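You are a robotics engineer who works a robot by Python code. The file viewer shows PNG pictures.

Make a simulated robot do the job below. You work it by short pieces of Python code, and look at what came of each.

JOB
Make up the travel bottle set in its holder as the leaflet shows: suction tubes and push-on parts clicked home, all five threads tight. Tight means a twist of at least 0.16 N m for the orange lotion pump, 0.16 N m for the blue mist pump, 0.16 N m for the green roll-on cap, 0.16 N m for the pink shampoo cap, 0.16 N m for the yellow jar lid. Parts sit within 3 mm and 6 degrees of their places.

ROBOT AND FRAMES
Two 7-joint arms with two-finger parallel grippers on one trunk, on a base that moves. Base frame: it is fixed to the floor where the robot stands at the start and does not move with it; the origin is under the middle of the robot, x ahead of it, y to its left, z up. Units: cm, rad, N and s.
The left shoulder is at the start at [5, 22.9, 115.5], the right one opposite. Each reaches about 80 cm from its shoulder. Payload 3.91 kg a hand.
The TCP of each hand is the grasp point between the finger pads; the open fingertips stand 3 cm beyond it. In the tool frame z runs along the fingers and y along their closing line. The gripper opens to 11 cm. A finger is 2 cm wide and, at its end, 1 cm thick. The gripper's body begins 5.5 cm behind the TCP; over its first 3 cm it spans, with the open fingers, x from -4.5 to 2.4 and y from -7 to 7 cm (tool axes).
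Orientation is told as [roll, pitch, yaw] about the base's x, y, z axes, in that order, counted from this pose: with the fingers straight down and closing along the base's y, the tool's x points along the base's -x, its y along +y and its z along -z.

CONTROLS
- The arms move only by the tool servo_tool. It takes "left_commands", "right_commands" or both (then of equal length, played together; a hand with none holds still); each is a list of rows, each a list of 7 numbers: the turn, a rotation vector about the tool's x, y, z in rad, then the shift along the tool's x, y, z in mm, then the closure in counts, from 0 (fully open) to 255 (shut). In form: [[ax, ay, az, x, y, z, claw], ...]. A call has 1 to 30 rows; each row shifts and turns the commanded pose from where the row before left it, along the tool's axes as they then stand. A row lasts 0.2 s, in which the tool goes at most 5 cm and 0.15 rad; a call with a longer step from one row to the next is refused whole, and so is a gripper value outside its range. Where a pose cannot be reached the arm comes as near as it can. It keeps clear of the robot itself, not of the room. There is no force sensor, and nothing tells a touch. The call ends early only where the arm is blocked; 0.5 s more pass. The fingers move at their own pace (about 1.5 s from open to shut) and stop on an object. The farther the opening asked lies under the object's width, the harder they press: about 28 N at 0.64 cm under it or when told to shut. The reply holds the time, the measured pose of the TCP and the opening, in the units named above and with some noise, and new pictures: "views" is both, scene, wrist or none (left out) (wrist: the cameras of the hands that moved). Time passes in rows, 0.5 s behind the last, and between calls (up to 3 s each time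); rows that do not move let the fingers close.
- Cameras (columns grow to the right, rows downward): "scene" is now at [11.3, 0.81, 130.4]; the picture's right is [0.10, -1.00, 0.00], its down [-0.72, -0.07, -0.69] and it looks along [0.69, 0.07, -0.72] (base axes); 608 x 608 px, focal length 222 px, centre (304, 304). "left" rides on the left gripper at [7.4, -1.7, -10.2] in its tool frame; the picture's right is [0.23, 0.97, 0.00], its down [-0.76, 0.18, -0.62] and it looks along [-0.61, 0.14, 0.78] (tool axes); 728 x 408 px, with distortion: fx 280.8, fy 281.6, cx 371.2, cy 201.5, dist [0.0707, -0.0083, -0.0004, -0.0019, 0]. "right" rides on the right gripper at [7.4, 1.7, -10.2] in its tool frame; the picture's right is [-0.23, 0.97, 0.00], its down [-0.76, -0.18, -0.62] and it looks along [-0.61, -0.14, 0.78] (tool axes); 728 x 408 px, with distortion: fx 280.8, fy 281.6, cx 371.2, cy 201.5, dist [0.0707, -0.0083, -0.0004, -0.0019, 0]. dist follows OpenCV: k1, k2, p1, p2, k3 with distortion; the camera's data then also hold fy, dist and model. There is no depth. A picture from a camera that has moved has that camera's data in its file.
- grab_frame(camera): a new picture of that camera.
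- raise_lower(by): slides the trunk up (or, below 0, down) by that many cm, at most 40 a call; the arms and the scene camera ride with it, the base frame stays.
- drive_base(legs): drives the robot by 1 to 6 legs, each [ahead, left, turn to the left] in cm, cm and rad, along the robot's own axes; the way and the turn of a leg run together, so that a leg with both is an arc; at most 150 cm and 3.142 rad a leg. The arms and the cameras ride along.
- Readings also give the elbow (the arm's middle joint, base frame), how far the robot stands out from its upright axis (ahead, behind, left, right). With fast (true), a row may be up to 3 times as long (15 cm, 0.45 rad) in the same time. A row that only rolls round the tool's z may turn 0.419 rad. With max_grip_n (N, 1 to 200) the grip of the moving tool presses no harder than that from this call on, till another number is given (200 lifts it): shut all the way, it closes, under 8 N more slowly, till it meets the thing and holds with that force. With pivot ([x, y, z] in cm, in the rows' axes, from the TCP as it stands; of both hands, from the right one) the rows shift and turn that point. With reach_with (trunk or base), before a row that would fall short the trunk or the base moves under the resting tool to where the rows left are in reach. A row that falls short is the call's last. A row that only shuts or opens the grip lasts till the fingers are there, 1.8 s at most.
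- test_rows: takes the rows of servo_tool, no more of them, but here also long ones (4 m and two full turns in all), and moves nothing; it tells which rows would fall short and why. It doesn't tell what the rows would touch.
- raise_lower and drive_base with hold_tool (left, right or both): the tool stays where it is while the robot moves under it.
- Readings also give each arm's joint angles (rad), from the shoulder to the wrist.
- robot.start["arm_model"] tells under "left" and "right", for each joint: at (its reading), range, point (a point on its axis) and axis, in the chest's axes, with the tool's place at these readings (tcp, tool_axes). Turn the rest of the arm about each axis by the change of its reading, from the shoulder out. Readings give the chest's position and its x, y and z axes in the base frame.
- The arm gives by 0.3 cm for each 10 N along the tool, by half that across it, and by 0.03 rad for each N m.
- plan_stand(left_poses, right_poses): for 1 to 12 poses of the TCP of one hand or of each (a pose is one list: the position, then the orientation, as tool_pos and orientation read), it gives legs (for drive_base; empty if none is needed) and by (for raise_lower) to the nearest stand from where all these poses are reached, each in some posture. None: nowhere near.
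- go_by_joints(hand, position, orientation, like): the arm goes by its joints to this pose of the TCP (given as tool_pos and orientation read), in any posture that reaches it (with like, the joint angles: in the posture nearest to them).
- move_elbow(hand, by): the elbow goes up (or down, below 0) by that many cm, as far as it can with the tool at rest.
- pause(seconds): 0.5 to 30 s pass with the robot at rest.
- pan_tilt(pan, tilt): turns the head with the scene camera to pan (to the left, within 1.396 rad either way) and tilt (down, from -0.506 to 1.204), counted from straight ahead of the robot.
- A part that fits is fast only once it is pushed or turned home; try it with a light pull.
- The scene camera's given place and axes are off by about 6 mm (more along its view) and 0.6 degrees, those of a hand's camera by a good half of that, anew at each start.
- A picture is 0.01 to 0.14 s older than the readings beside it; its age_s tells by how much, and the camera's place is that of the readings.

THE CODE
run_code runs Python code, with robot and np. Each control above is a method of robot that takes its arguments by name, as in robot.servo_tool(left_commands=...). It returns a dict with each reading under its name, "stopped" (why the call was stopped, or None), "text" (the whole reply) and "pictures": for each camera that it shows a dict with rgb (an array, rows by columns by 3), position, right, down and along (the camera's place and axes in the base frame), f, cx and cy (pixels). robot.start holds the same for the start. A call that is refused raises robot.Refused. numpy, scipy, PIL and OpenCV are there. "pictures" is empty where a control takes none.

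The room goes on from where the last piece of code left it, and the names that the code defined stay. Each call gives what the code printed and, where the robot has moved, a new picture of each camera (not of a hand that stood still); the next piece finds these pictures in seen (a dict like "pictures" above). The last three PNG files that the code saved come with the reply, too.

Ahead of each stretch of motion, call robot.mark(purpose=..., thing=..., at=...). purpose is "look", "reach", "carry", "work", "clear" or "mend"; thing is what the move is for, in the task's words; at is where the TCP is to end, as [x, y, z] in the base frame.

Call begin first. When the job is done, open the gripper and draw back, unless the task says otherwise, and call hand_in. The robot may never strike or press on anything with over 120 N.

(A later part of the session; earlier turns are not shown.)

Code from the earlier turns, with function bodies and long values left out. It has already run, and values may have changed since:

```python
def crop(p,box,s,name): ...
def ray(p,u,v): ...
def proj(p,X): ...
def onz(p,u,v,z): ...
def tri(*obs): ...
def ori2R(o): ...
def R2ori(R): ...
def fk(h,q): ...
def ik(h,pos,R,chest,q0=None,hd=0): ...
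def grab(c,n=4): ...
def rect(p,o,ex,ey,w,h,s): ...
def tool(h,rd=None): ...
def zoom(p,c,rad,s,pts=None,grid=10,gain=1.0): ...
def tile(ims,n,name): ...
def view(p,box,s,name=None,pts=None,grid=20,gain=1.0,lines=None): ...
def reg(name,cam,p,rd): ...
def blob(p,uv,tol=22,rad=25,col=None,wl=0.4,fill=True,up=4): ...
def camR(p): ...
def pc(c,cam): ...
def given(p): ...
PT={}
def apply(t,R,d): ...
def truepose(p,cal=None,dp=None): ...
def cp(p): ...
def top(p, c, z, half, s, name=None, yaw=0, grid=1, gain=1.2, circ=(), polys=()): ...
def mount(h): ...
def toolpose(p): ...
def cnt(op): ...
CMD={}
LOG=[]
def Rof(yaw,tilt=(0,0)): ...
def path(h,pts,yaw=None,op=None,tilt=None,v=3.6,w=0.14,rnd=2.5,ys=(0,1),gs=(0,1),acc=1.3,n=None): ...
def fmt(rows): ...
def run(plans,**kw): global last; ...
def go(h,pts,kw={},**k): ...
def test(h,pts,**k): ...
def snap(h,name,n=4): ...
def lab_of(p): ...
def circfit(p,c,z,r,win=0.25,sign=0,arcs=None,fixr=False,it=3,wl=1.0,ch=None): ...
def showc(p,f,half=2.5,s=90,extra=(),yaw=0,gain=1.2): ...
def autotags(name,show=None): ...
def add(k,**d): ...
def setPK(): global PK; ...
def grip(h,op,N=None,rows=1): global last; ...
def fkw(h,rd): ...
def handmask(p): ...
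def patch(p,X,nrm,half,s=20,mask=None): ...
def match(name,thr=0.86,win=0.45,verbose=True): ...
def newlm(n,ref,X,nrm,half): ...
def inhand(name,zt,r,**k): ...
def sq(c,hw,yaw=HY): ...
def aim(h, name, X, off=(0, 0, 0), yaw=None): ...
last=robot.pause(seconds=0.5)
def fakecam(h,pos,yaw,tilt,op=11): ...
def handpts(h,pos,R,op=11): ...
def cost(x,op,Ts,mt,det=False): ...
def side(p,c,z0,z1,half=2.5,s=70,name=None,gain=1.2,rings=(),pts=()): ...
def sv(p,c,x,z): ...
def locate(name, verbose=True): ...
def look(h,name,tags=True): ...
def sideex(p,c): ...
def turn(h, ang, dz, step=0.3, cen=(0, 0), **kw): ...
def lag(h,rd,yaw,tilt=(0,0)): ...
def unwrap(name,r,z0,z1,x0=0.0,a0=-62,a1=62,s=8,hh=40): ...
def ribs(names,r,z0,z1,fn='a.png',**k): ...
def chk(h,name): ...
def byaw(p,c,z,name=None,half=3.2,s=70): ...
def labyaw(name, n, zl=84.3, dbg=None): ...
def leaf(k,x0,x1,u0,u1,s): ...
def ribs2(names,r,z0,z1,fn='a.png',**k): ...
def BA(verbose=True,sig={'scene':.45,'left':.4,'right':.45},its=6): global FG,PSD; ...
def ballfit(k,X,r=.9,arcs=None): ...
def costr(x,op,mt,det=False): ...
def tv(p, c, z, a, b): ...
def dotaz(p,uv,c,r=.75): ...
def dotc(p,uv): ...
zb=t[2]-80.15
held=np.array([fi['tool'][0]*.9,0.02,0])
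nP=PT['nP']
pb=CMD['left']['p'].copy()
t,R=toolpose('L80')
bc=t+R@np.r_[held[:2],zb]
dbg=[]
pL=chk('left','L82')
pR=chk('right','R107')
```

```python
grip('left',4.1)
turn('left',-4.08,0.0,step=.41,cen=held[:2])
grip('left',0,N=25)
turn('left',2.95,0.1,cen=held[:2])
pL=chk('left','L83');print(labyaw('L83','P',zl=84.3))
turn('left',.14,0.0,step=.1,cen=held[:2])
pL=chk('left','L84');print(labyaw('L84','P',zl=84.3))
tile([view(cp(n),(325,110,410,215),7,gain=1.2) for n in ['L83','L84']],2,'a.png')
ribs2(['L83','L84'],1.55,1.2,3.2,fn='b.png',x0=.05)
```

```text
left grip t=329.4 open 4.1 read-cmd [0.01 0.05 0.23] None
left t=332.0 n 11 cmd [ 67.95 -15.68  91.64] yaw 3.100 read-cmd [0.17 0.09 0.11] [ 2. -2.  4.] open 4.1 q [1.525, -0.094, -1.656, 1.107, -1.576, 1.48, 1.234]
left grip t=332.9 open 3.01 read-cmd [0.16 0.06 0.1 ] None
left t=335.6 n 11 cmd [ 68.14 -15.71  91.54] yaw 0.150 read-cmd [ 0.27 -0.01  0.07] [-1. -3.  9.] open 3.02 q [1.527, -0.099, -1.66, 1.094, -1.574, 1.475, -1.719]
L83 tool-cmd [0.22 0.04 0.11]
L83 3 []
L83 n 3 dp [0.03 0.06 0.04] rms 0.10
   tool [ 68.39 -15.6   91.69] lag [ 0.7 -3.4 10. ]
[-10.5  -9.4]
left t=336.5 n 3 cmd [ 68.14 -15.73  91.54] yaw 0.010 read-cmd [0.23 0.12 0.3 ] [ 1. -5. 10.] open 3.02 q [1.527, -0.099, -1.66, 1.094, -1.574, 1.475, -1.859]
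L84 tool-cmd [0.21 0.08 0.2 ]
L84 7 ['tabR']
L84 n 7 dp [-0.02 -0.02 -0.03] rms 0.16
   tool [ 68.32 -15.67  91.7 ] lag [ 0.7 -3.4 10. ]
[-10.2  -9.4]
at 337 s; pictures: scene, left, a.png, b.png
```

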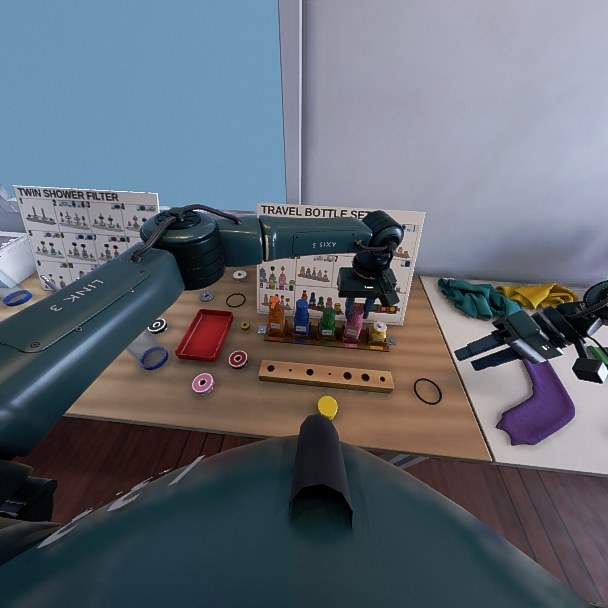

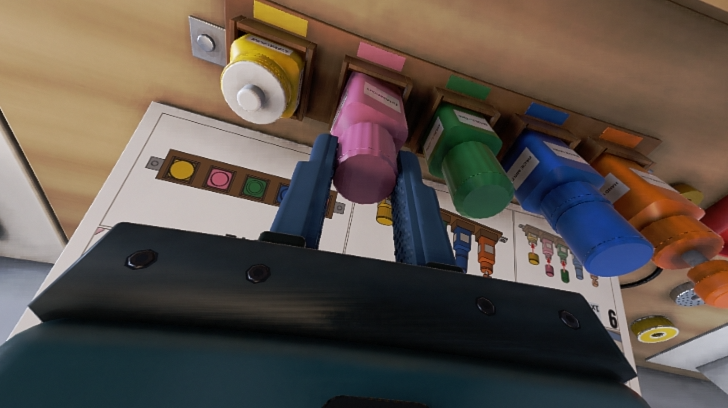

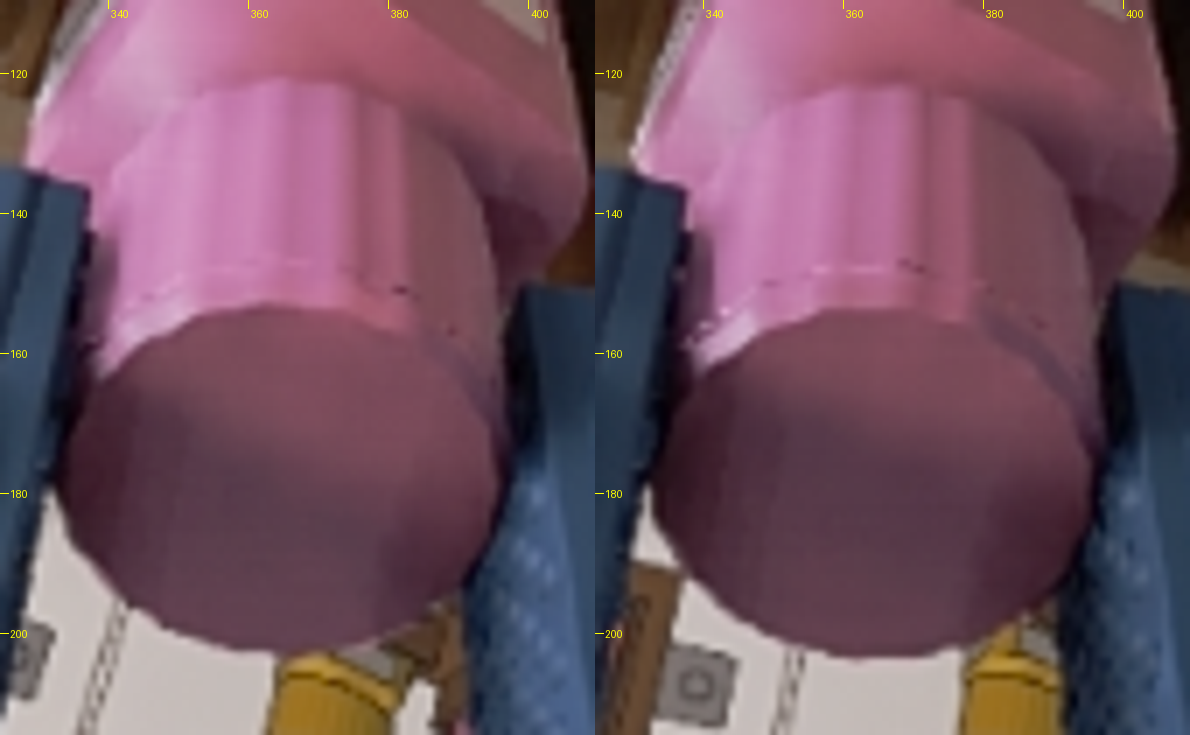

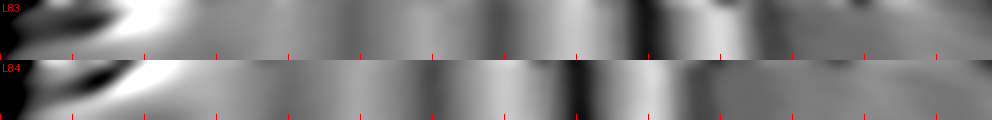

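```python
turn('left',-.19,0.0,step=.1,cen=held[:2])
pL=look('left','L85');dbg=[];print(labyaw('L85','P',zl=84.3,dbg=dbg),labyaw('L85','G',zl=83.3,dbg=dbg),labyaw('L85','Y',zl=82.9,dbg=dbg))
tile(dbg,3,'a.png')
qr=np.array(last['right_joint angles']);print(qr)
nY=PT['nY']
for pos,y in [((49.02,-8.58,84),0),((49.02,-8.58,84),.5),((nY[0],nY[1],89),.6),((nY[0],nY[1],89),-2.)]:
    print(pos,y,ik('right',np.array(pos),Rof(y),(20.65,-3.28,115.3),hd=-.0675,q0=np.array([-1.5,-.5,1.55,1.6,1.6,1.55,2.+y])) if 0 else ik('right',np.array(pos),Rof(y),(20.65,-3.28,115.3),hd=-.0675,q0=np.r_[qr[:6],2.+y]))
print([(np.round(l[1],1),round(l[2],2),l[3]['right_joint angles']) for l in LOG if l[0]=='right' and abs(l[1][1]+22)<1.5 and l[1][0]>66][:6])
```

```text
left t=337.5 n 3 cmd [ 68.14 -15.71  91.54] yaw 0.200 read-cmd [0.21 0.11 0.27] [-1. -4.  2.] open 3.02 q [1.525, -0.099, -1.66, 1.096, -1.574, 1.473, -1.676]
L85 tool-cmd [0.2  0.09 0.17]
L85 [('tagG', [0.6, 0.9]), ('tagB', [0.3, 0.8])]
L85 3 []
L85 n 5 dp [-0.03 -0.04 -0.04] rms 0.12
[0.  0.3] [-0.  -4.7] [0. 0.]
[ 1.18  1.42 -1.39  1.83 -1.08  1.22 -2.95]
(49.02, -8.58, 84) 0 (array([ 1.58,  0.3 , -2.02,  2.13,  1.32, -1.19,  1.81]), np.float64(0.0006355894774471103))
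(49.02, -8.58, 84) 0.5 (array([ 1.65,  0.26, -2.09,  2.13,  1.36, -1.11,  1.33]), np.float64(0.0007666018040822902))
(np.float64(67.6519824757302), np.float64(-22.188663285127024), 89) 0.6 (array([ 2.02,  0.33, -2.57,  1.52, -0.78,  0.88,  3.  ]), np.float64(3.2940082925515655))
(np.float64(67.6519824757302), np.float64(-22.188663285127024), 89) -2.0 (array([ 1.45,  0.64, -1.63,  1.65, -1.68,  1.45, -0.19]), np.float64(0.00013587615671997817))
[(array([ 67.6, -22.2,  88.5]), -0.06, [1.312, 0.646, -1.47, 1.642, -1.782, 1.529, -2.155]), (array([ 67.5, -22.1,  86. ]), -0.06, [1.276, 0.632, -1.492, 1.625, -1.819, 1.491, -2.152])]
at 337 s; pictures: scene, left, a.png
```

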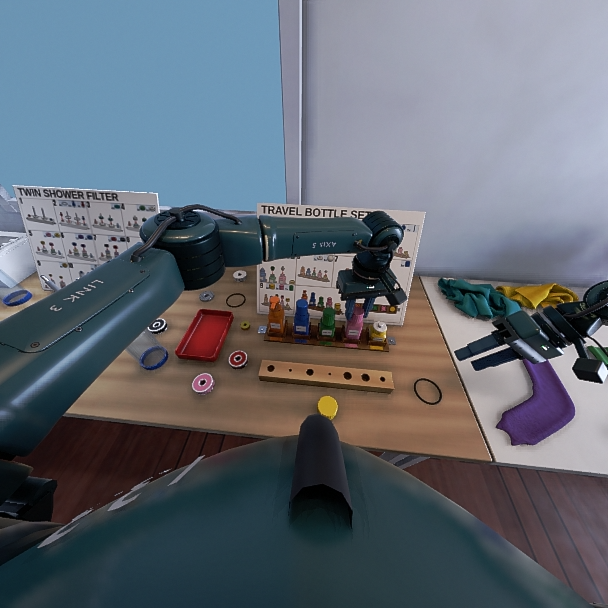

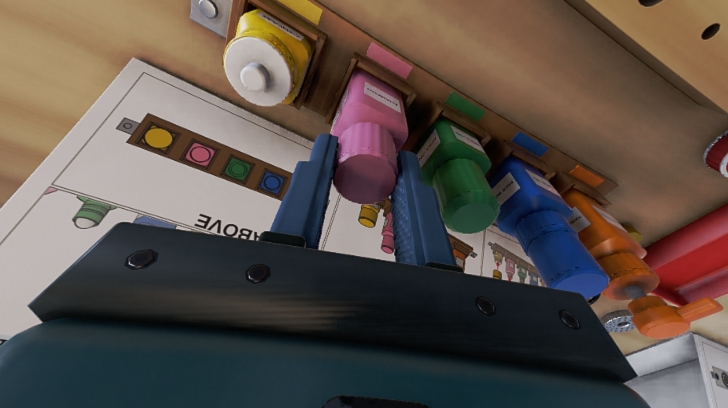

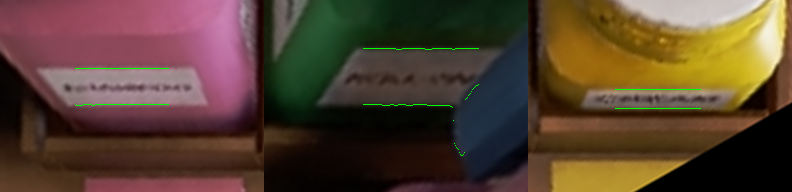

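```python
c0=CMD['left']['p'].copy()
robot.mark(purpose='clear',thing='pink shampoo cap',at=[48.,20.,102.])
grip('left',5.0)
go('left',[[c0[0],c0[1],98.5],[48,20,102]],yaw=0.0,ys=(.2,1))
lid=PT['lidY']
pts=[[lid[0]+.5,-14,92.5],[lid[0],lid[1],91.5],[lid[0],lid[1],87.3]]
test('right',pts,yaw=.3,tilt=(0,0),op=5.8,ys=(0,.85))
robot.mark(purpose='reach',thing='yellow jar lid',at=[float(lid[0]),float(lid[1]),83.8])
go('right',pts,yaw=.3,tilt=(0,0),op=5.8,ys=(0,.85))
pR=look('right','R108')
f=circfit(pR,lid,82.7,2.03,win=.3);print(f['c'],f['r'],f['inl'],toolpose('R108')[0])
tile([showc(pR,f,half=3.2,s=90),side(pR,f['c'],76,87,half=3,s=52)],2,'a.png')
```

```text
left grip t=338.2 open 5.02 read-cmd [0.21 0.09 0.28] None
left t=341.7 n 16 cmd [ 48.  20. 102.] yaw 0.000 read-cmd [ 1.13 -1.39  0.04] [-6. -0.  7.] open 5.02 q [1.682, 1.246, -1.407, 2.512, -1.33, 1.693, -1.78]
12 every row is in reach
right t=344.4 n 12 cmd [49.02 -8.58 87.3 ] yaw 0.300 read-cmd [-0.14  0.33  0.47] [ -1.   1. -11.] open 5.77 q [1.279, 0.389, -1.614, 2.176, -1.881, 1.599, -1.71]
R108 tool-cmd [-0.11  0.34  0.41]
R108 []
R108 0 []
R108 n 0 dp [0. 0. 0.] rms 0.00
[48.99 -8.57 82.7 ] 2.0282885190827415 0.6222222222222222 [48.9  -8.24 87.71]
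at 344 s; pictures: scene, right, left, a.png
```

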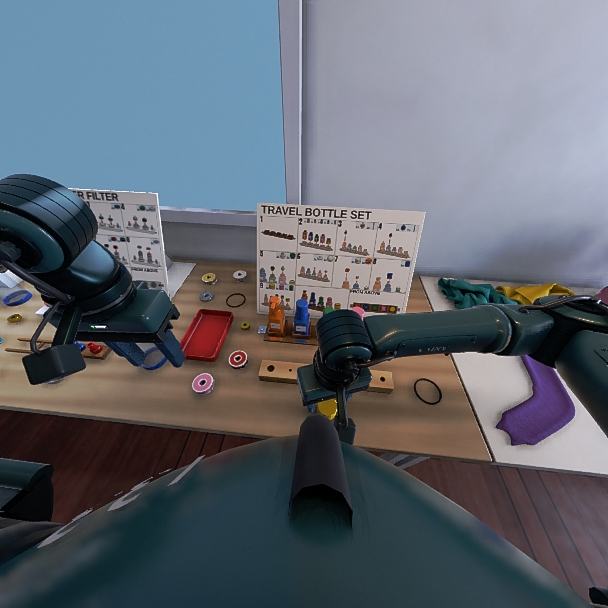

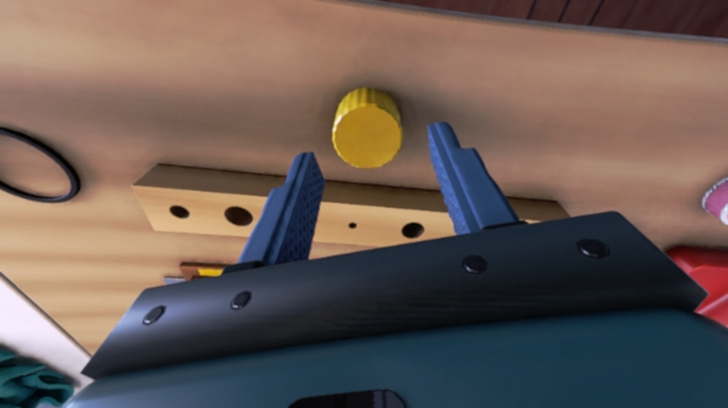

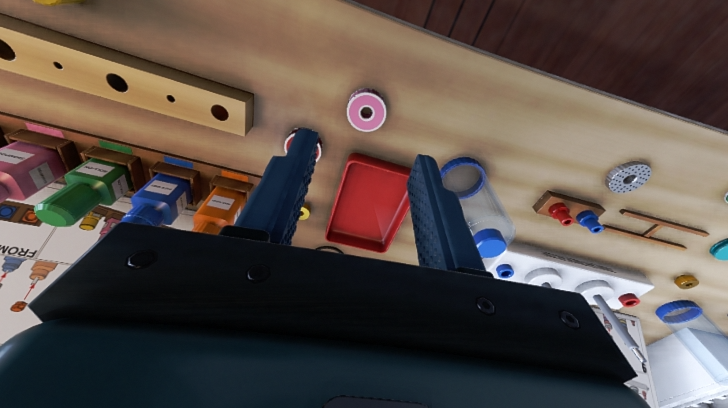

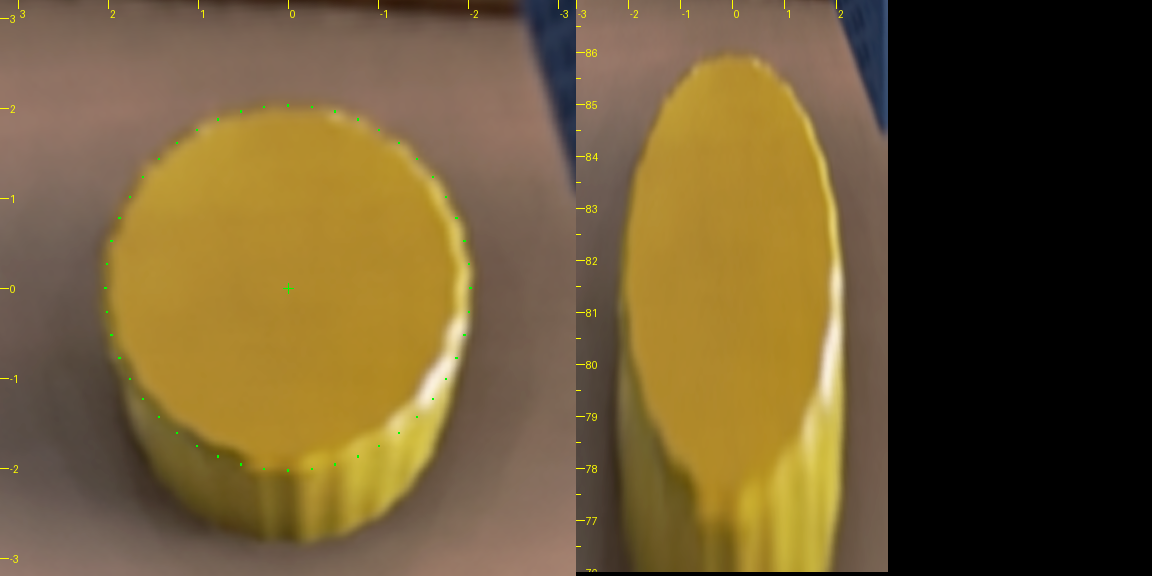

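```python
fb=circfit(pR,f['c'],80.15,2.13,win=.25,arcs=[(140,230)],fixr=True);print(fb['c'],fb['inl'])
X=np.r_[(fb['c'][:2]*.3+f['c'][:2]*.7),83.8]
tg=aim('right','R108',X);print(X,tg)
tg[:2]=(tg[:2]*.7+X[:2]*.3)
go('right',[tg],v=1.5,acc=.8)
pR=chk('right','R109');t,R=toolpose('R109')
fi=inhand('R109',t[2]-82.7,2.0,win=.25);print(fi['c'],fi['r'],fi['inl'],fi['tool'])
fb=circfit(pR,fi['c'],80.15,2.13,win=.25,arcs=[(145,225)],fixr=True);print(fb['c'],fb['inl'],R.T@(fb['c']-t))
tile([showc(pR,fi,half=3.4,s=80)],1,'a.png')
```

```text
[49.07 -8.55 80.15] 1.0
[49.01 -8.57 83.8 ] [49.12 -8.9  83.39]
right t=345.6 n 4 cmd [49.09 -8.8  83.39] yaw 0.300 read-cmd [-0.05  0.43  0.46] [ -1.  -1. -12.] open 5.77 q [1.218, 0.4, -1.688, 2.131, -1.983, 1.534, -1.74]
R109 tool-cmd [-0.05  0.37  0.47]
R109 0 []
R109 n 0 dp [0. 0. 0.] rms 0.00
   tool [49.04 -8.43 83.86] lag [ -0.2  -1.8 -11.1]
[49.18 -8.45 82.7 ] 1.9558279429538796 0.7333333333333333 [-0.12 -0.05  1.16]
[49.14 -8.46 80.15] 0.9 [-0.08 -0.05  3.71]
at 346 s; pictures: scene, right, a.png
```

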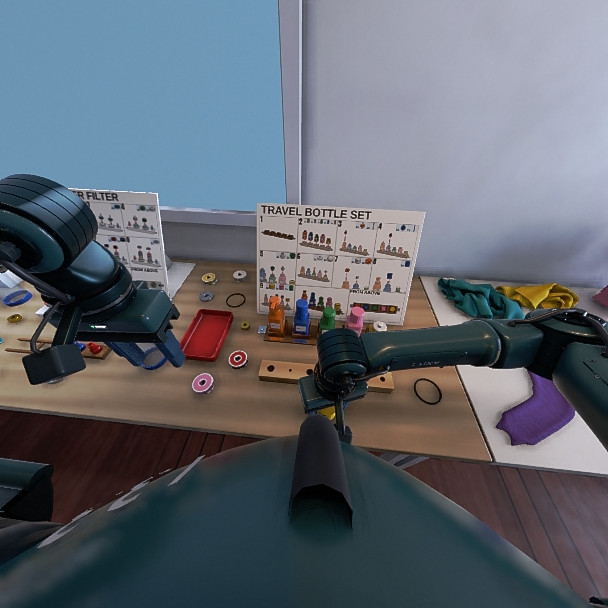

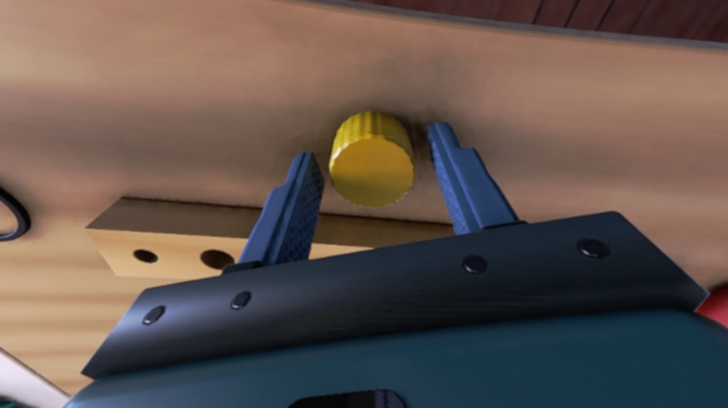

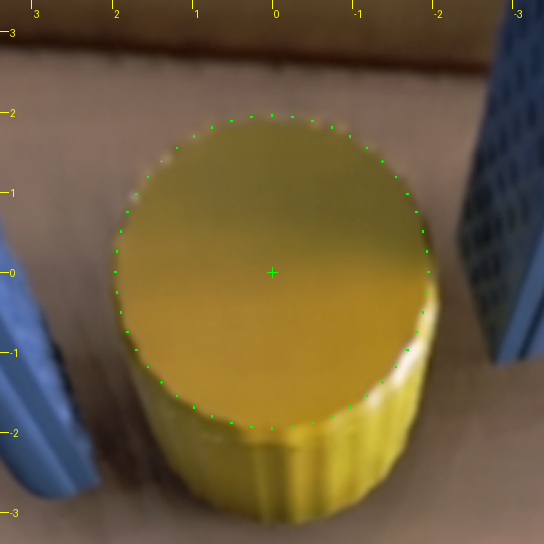

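```python
grip('right',0,N=25)
pR=chk('right','R110');t,R=toolpose('R110')
fi=inhand('R110',t[2]-82.7,1.96,win=.2);print(fi['c'],fi['r'],fi['inl'],fi['tool'])
zb=t[2]-80.15;held=np.array([fi['tool'][0]*.9,0.0,0]);Y0=.6
tg=np.r_[nY[:2],91.3]-Rof(Y0)@held+np.array([-.05,-.05,0])
pts=[[49.1,-8.8,90.5],[61,-22,93],[tg[0],tg[1],93.2],tg]
test('right',pts,yaw=Y0)
robot.mark(purpose='carry',thing='yellow jar lid',at=[float(tg[0]),float(tg[1]),88.8])
go('right',pts,yaw=Y0)
pR=look('right','R111');t,R=toolpose('R111');bc=t+R@np.r_[held[:2],zb];print(t,bc)
tile([side(pR,bc,78.5,90.5,half=3,s=62,rings=[(2.12,bc[2],bc),(1.75,85.9,bc)]),view(pR,(310,70,440,220),5,gain=1.2)],2,'a.png')
```

```text
right grip t=346.6 open 4.02 read-cmd [-0.05  0.43  0.46] None
R110 tool-cmd [-0.05  0.38  0.47]
R110 0 []
R110 n 0 dp [0. 0. 0.] rms 0.00
   tool [49.04 -8.43 83.86] lag [ -0.2  -1.8 -11.1]
[49.17 -8.38 82.7 ] 1.9622072857135606 0.7 [-0.13  0.01  1.16]
11 every row is in reach
right t=349.2 n 11 cmd [ 67.5  -22.31  91.3 ] yaw 0.600 read-cmd [-0.26 -0.02  0.33] [  2.   5. -10.] open 4.01 q [1.41, 0.661, -1.494, 1.681, -1.695, 1.562, -2.784]
R111 tool-cmd [-0.25  0.04  0.33]
R111 [('tagY', [-0.1, -0.1]), ('tagP', [-0.5, 0.3]), ('tagG', [-0.3, 0.3]), ('tagB', [-0.6, 0.2]), ('tagO', [-0.5, 0.5])]
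R111 2 ['tabR']
R111 n 7 dp [-0.01  0.02 -0.01] rms 0.14
[ 67.24 -22.24  91.62] [ 67.32 -22.16  87.92]
at 349 s; pictures: scene, right, a.png
```

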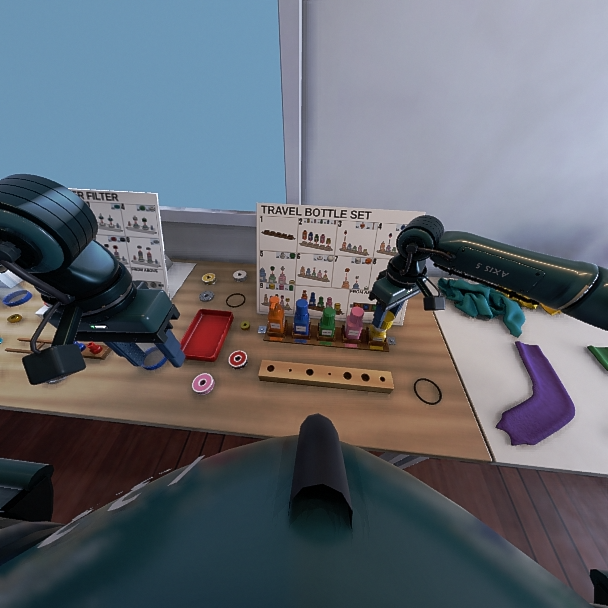

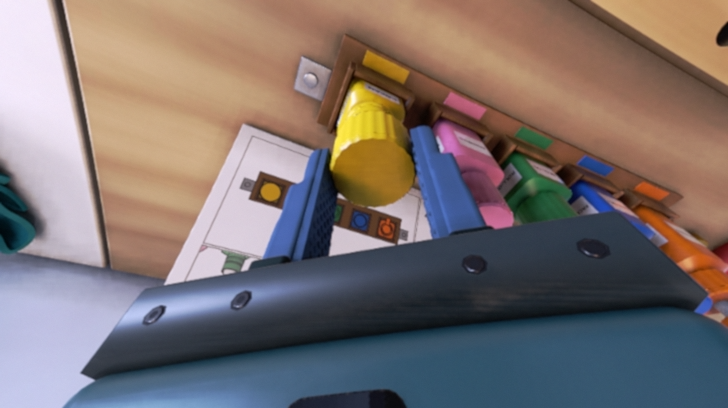

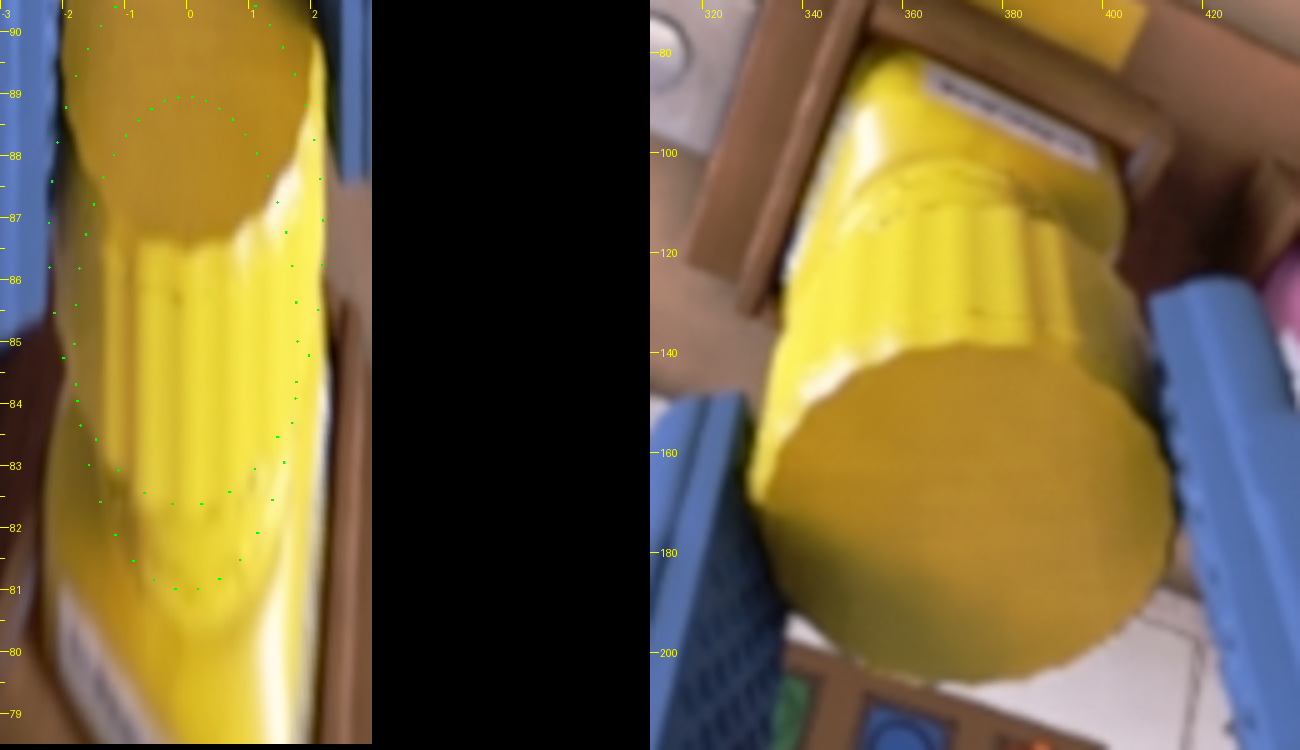

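```python
ims=[]
for n in ['L85','L84','L79','L73','L57']:
    p=cp(n);ff=circfit(p,nY,86.0,1.7,win=.25);print(n,ff['c'],round(ff['r'],2),round(ff['inl'],2));ims.append(showc(p,ff,half=2.4,s=60))
tile(ims,5,'a.png')
side(cp('R107'),nY,82,89,half=3,s=90,gain=1).save('b.png')
```

```text
L85 [ 67.61 -22.14  86.  ] 1.65 0.88
L84 [ 67.62 -22.15  86.  ] 1.65 0.84
L79 [ 67.67 -22.18  86.  ] 1.64 0.69
L73 [ 67.64 -22.12  86.  ] 1.64 0.53
L57 [ 67.62 -22.1   86.  ] 1.66 0.77
at 349 s; pictures: a.png, b.png
```

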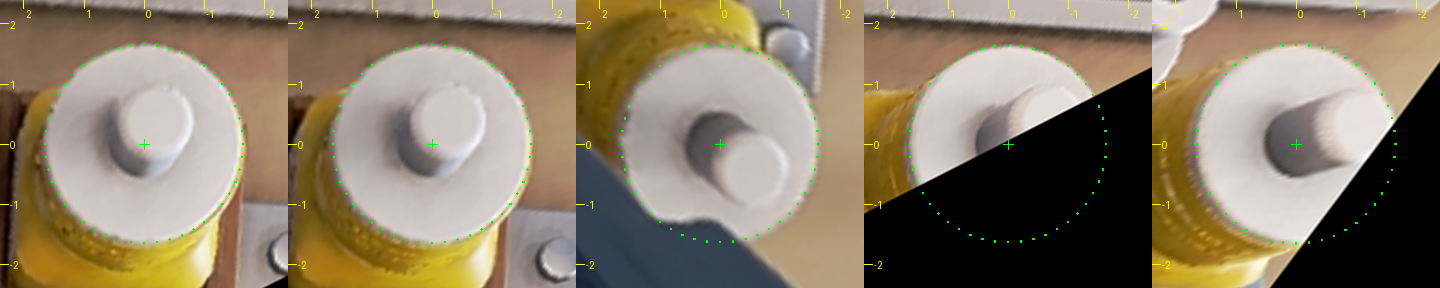

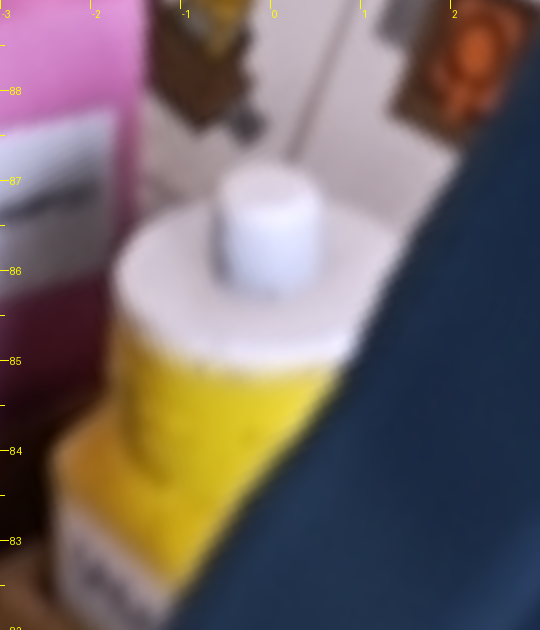

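```python
NY=np.array([67.63,-22.16,85.8])
pb=CMD['right']['p'].copy();pb[:2]+=(NY[:2]-bc[:2])*.9
go('right',[[pb[0],pb[1],90.8],[pb[0],pb[1],89.7]],v=.6,acc=.5,rnd=.2)
pR=look('right','R112');t,R=toolpose('R112');bc=t+R@np.r_[held[:2],zb];print(t,bc)
fi=inhand('R112',1.16,1.96,win=.2);print(fi['c'],fi['r'],fi['inl'],fi['tool'])
view(pR,(310,70,440,220),5,gain=1.0).save('a.png')
```

```text
right t=350.3 n 4 cmd [ 67.78 -22.31  89.7 ] yaw 0.600 read-cmd [-0.17  0.12  0.35] [  2.   5. -10.] open 4.01 q [1.384, 0.648, -1.508, 1.655, -1.717, 1.534, -2.796]
R112 tool-cmd [-0.16  0.18  0.36]
R112 [('tagY', [0.4, 0.0]), ('tagP', [-0.1, 0.3]), ('tagG', [0.1, 0.2]), ('tagB', [0.1, -0.1]), ('tagO', [-0.4, 0.0])]
R112 2 ['tabR']
R112 n 7 dp [-0.   -0.02 -0.01] rms 0.18
[ 67.62 -22.14  90.05] [ 67.7  -22.06  86.34]
[ 67.71 -22.06  88.89] 1.9432189871352474 0.8777777777777778 [-0.12  0.    1.16]
at 350 s; pictures: scene, right, a.png
```

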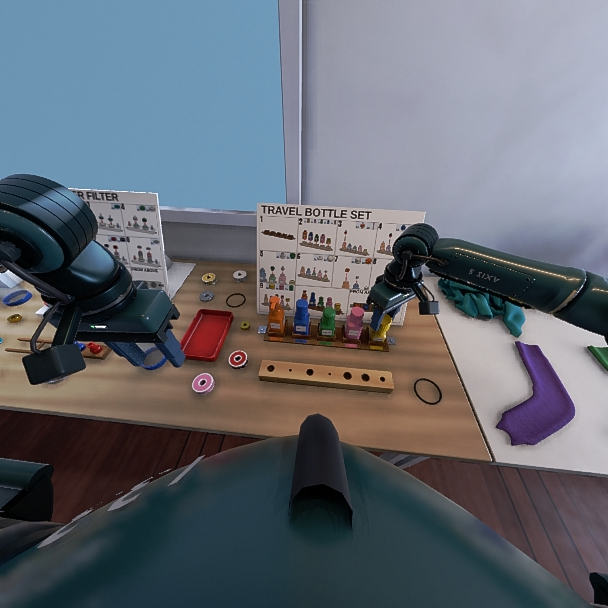

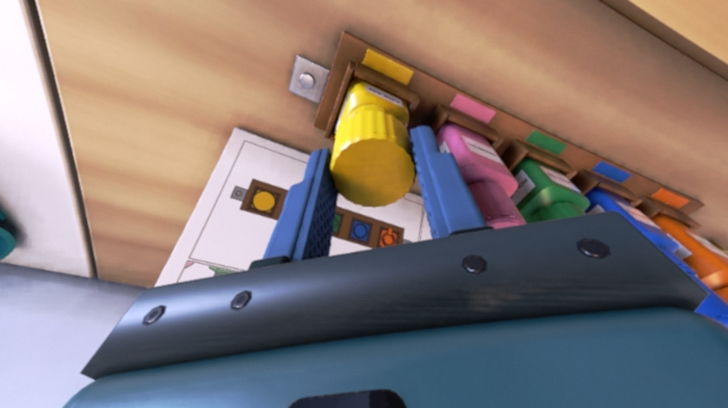

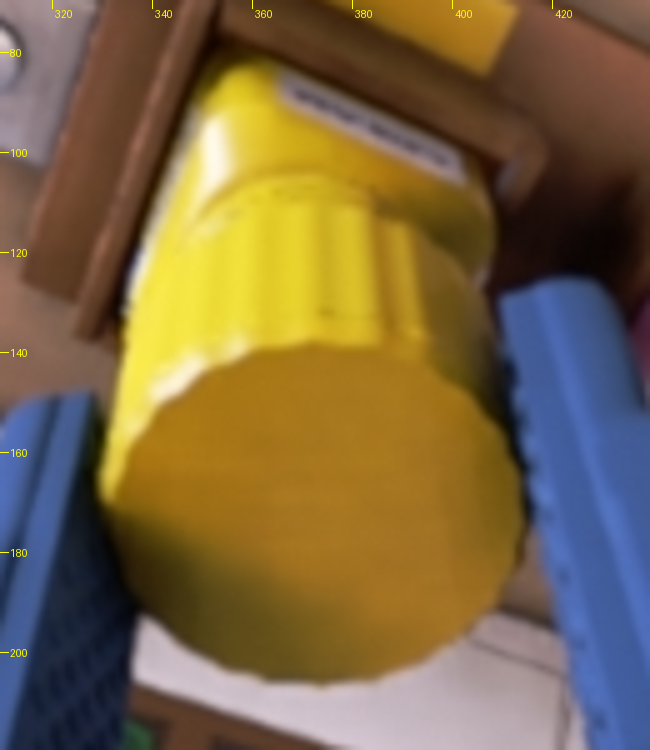

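```python
pb[:2]+=[-.05,-.09]
go('right',[[pb[0],pb[1],89.45],[pb[0],pb[1],88.15]],v=.35,acc=.35,rnd=.1)
pR=look('right','R113');t,R=toolpose('R113');bc=t+R@np.r_[held[:2],zb];print(t,bc)
fi=inhand('R113',1.16,1.96,win=.2);print(fi['c'],fi['r'],fi['inl'],fi['tool'])
print(labyaw('R113','Y',zl=82.9))
view(pR,(310,70,440,220),5,gain=1.0).save('a.png')
```

```text
right t=351.5 n 5 cmd [ 67.73 -22.4   88.15] yaw 0.600 read-cmd [-0.12  0.09  0.73] [ 1. -2. -8.] open 4.01 q [1.365, 0.653, -1.517, 1.655, -1.74, 1.51, -2.798]
R113 tool-cmd [-0.14  0.09  0.76]
R113 [('tagY', [-0.3, -0.1]), ('tagP', [-0.8, -0.0]), ('tagG', [-0.7, -0.2]), ('tagB', [-0.8, -0.5]), ('tagO', [-1.5, -0.6])]
R113 1 []
R113 n 6 dp [-0.02  0.    0.04] rms 0.16
[ 67.57 -22.29  88.95] [ 67.68 -22.22  85.24]
[ 67.67 -22.22  87.79] 1.9573884453555022 0.9333333333333333 [-0.12  0.    1.16]
[-2.7 -2.8]
at 352 s; pictures: scene, right, a.png
```

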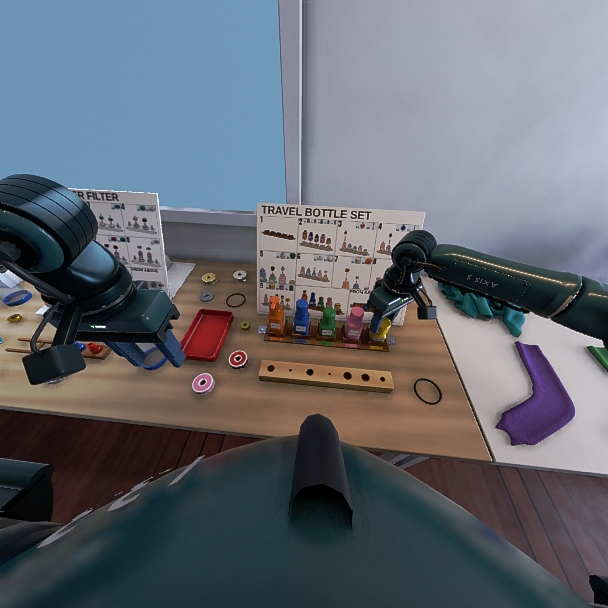

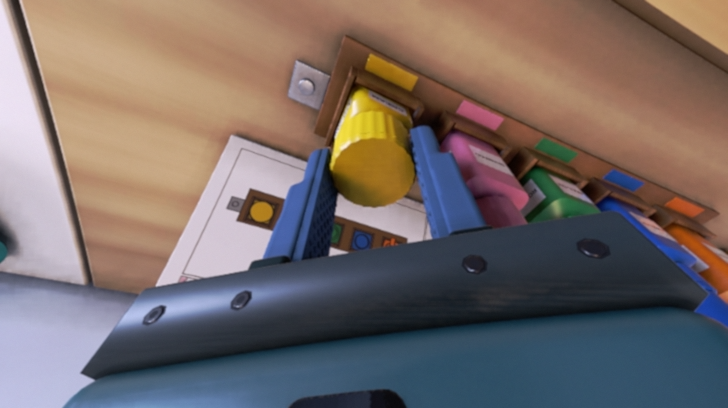

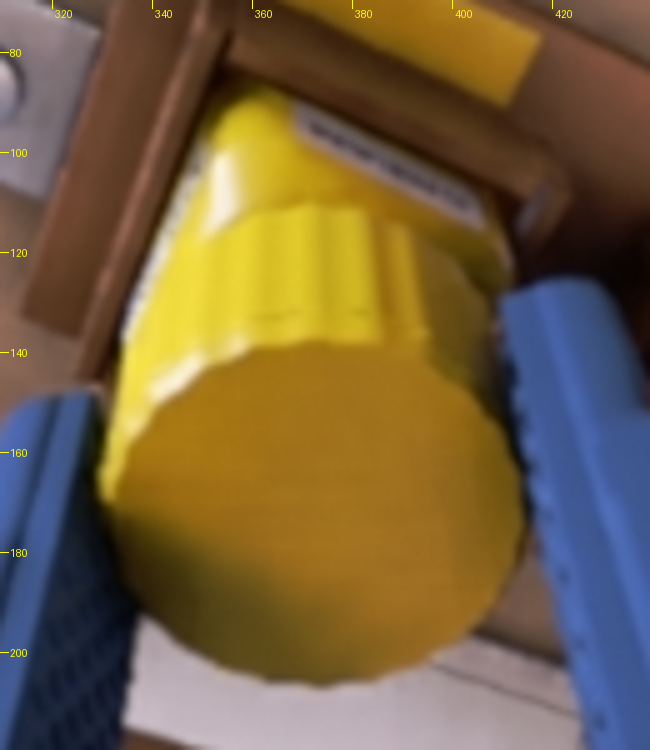

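```python
robot.mark(purpose='work',thing='yellow jar lid',at=[float(pb[0]),float(pb[1]),88.0])
turn('right',5.65,0.08,cen=held[:2])
pR=look('right','R114');t,R=toolpose('R114');bc=t+R@np.r_[held[:2],zb];print(t,bc,lag('right',last,CMD['right']['yaw'])[0])
dbg=[];print(labyaw('R114','Y',zl=82.9,dbg=dbg))
tile([view(pR,(310,70,440,220),5,gain=1.0)]+dbg,2,'a.png')
```

```text
right t=355.9 n 20 cmd [ 67.79 -22.44  88.07] yaw -5.050 read-cmd [-0.11 -0.01  0.68] [  2.   0. -12.] open 4.01 q [1.079, 0.59, -1.115, 1.649, -1.963, 1.749, 2.782]
R114 tool-cmd [-0.16  0.03  0.71]
R114 []
R114 3 []
R114 n 3 dp [ 0.    0.08 -0.07] rms 0.14
[ 67.63 -22.32  88.71] [ 67.67 -22.2   85.01] [  6.17  -0.55 -11.99]
[ -9.8 -10.4]
at 356 s; pictures: scene, right, a.png
```

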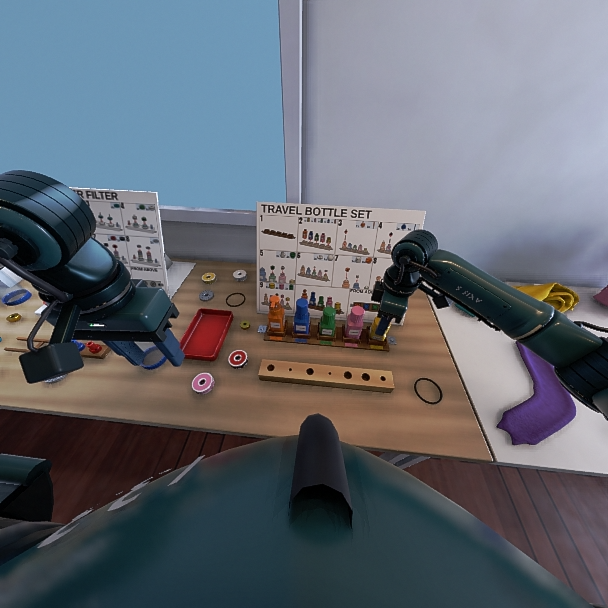

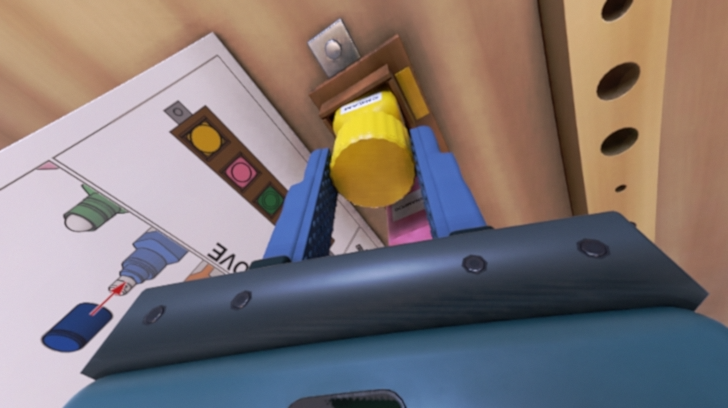

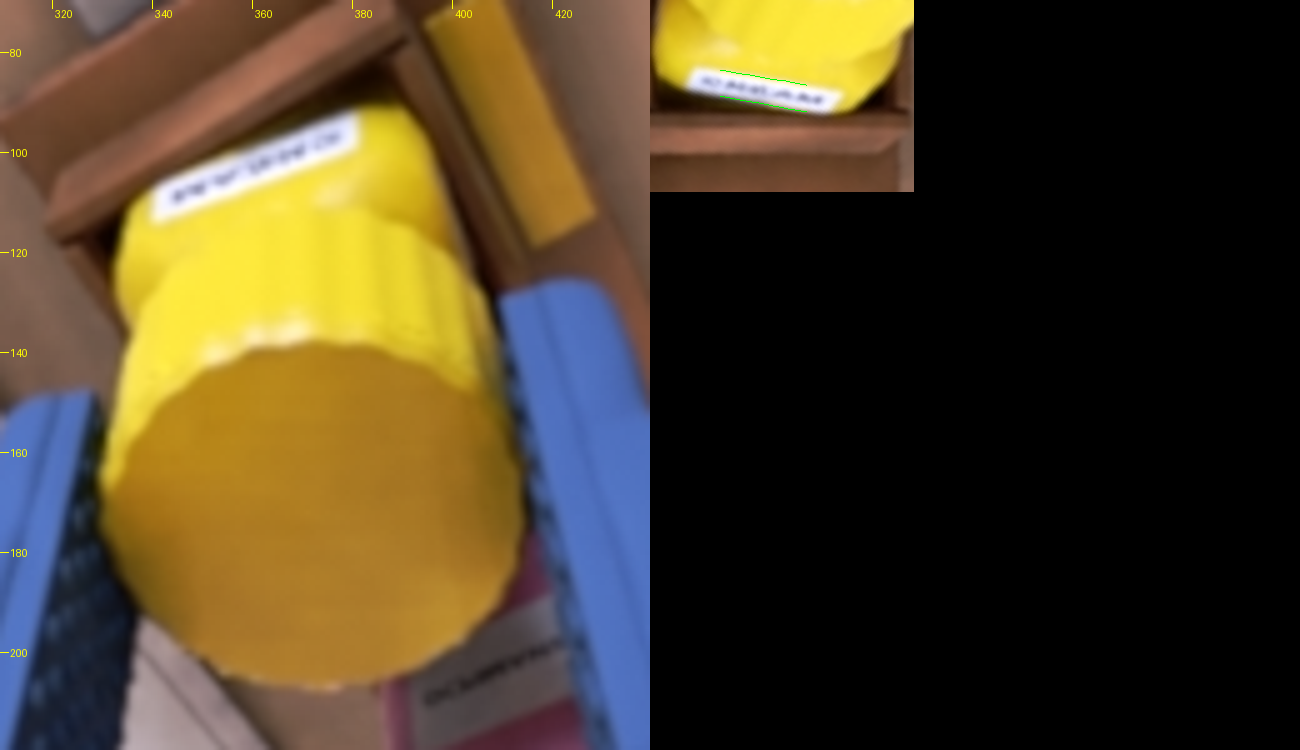

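```python
grip('right',5.0)
turn('right',-5.6,0.0,step=.41,cen=held[:2])
grip('right',0,N=25)
pR=chk('right','R115')
turn('right',5.6,0.27,cen=held[:2])
pR=chk('right','R116');print(labyaw('R116','Y',zl=82.9))
tile([view(cp(n),(315,90,425,215),5,gain=1.0) for n in ['R115','R116']],2,'a.png')
```

```text
right grip t=356.5 open 5.0 read-cmd [-0.16 -0.02  0.61] None
right t=359.9 n 15 cmd [ 67.72 -22.39  88.07] yaw 0.550 read-cmd [-0.09 -0.03  0.5 ] [ 2.  4. -5.] open 5.0 q [1.358, 0.651, -1.51, 1.648, -1.742, 1.515, -2.758]
right grip t=360.9 open 3.99 read-cmd [-0.1   0.01  0.5 ] None
R115 tool-cmd [-0.11  0.    0.5 ]
R115 2 ['tabR']
R115 n 2 dp [-0.    0.05 -0.08] rms 0.19
   tool [ 67.62 -22.34  88.49] lag [  2.3   3.5 -10.1]
right t=365.3 n 20 cmd [ 67.79 -22.44  87.8 ] yaw -5.050 read-cmd [-0.11  0.05  0.68] [ -1.  -2. -13.] open 3.99 q [1.075, 0.592, -1.124, 1.651, -1.974, 1.742, 2.782]
R116 tool-cmd [-0.12  0.04  0.66]
R116 3 []
R116 n 3 dp [-0.02  0.04 -0.03] rms 0.09
   tool [ 67.64 -22.36  88.43] lag [ -2.1  -4.6 -10.3]
[ -9.9 -10.1]
at 365 s; pictures: scene, a.png
```

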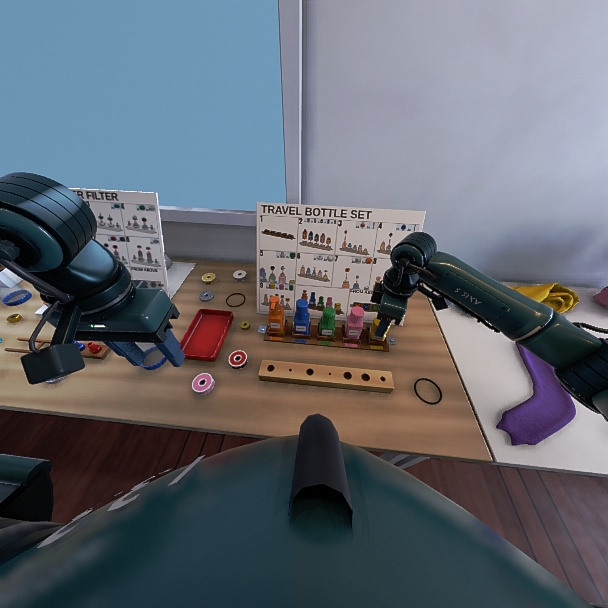

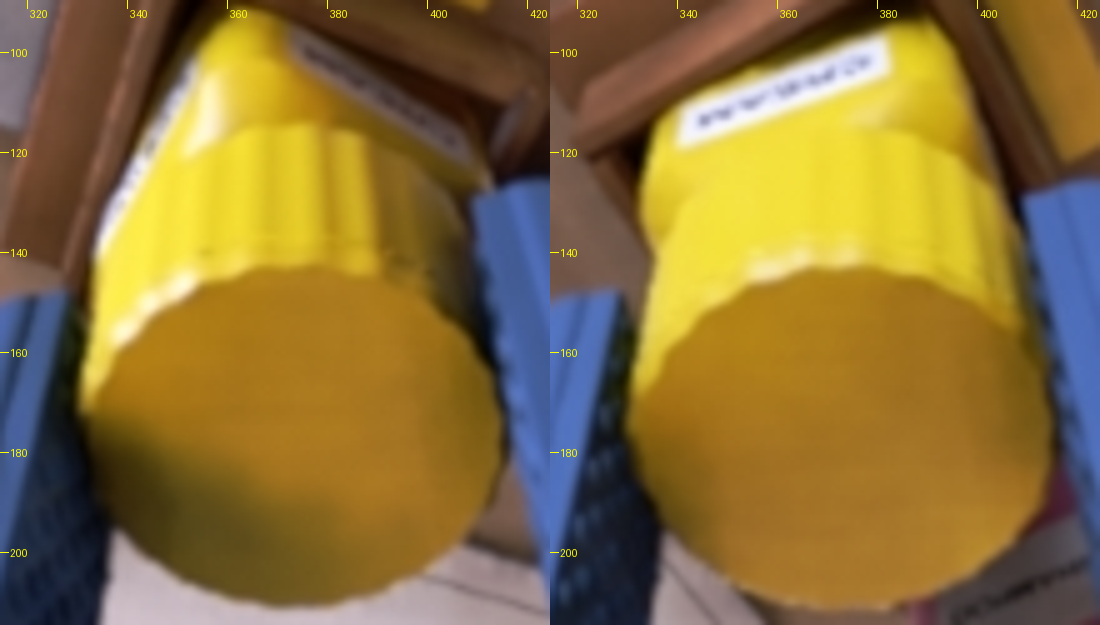

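```python
grip('right',5.0)
turn('right',-3.55,0.0,step=.41,cen=held[:2])
grip('right',0,N=25)
pR=chk('right','R117')
turn('right',1.8,0.05,cen=held[:2])
pR=chk('right','R118');print(labyaw('R118','Y',zl=82.9))
turn('right',.12,0.0,step=.1,cen=held[:2])
pR=chk('right','R119');print(labyaw('R119','Y',zl=82.9))
tile([view(cp(n),(315,90,425,215),5,gain=1.0) for n in ['R118','R119']],2,'a.png')
ribs2(['R117','R118','R119'],2.1,1.4,3.1,fn='b.png',x0=-.1)
```

```text
right grip t=366.0 open 4.99 read-cmd [-0.12  0.05  0.65] None
right t=368.6 n 10 cmd [ 67.82 -22.21  87.8 ] yaw -1.500 read-cmd [-0.16  0.01  0.73] [-1. -2. -5.] open 4.99 q [1.283, 0.637, -1.414, 1.648, -1.805, 1.571, -0.712]
right grip t=369.3 open 4.0 read-cmd [-0.13  0.02  0.75] None
R117 tool-cmd [-0.08  0.04  0.68]
R117 2 []
R117 n 2 dp [-0.08 -0.02 -0.06] rms 0.09
   tool [ 67.65 -22.19  88.42] lag [ -3.4  -1.9 -11.4]
right t=371.1 n 7 cmd [ 67.94 -22.35  87.75] yaw -3.300 read-cmd [-0.2   0.08  0.76] [-0. -1. -8.] open 4.01 q [1.182, 0.62, -1.274, 1.641, -1.88, 1.651, 1.059]
R118 tool-cmd [-0.2   0.05  0.63]
R118 1 ['red']
R118 n 1 dp [-0.06 -0.02  0.01] rms 0.12
   tool [ 67.69 -22.32  88.39] lag [ 1.1 -0.8 -7. ]
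[ -9.2 -11.3]
right t=371.9 n 3 cmd [ 67.94 -22.36  87.75] yaw -3.420 read-cmd [-0.14  0.04  0.59] [ 4. -2.  7.] open 4.01 q [1.176, 0.62, -1.264, 1.639, -1.887, 1.653, 1.161]
R119 tool-cmd [-0.09  0.05  0.59]
R119 0 []
R119 n 0 dp [0. 0. 0.] rms 0.00
   tool [ 67.85 -22.31  88.34] lag [ 2.3 -4.8  5.4]
[-10.1 -12.1]
at 372 s; pictures: scene, right, a.png, b.png
```

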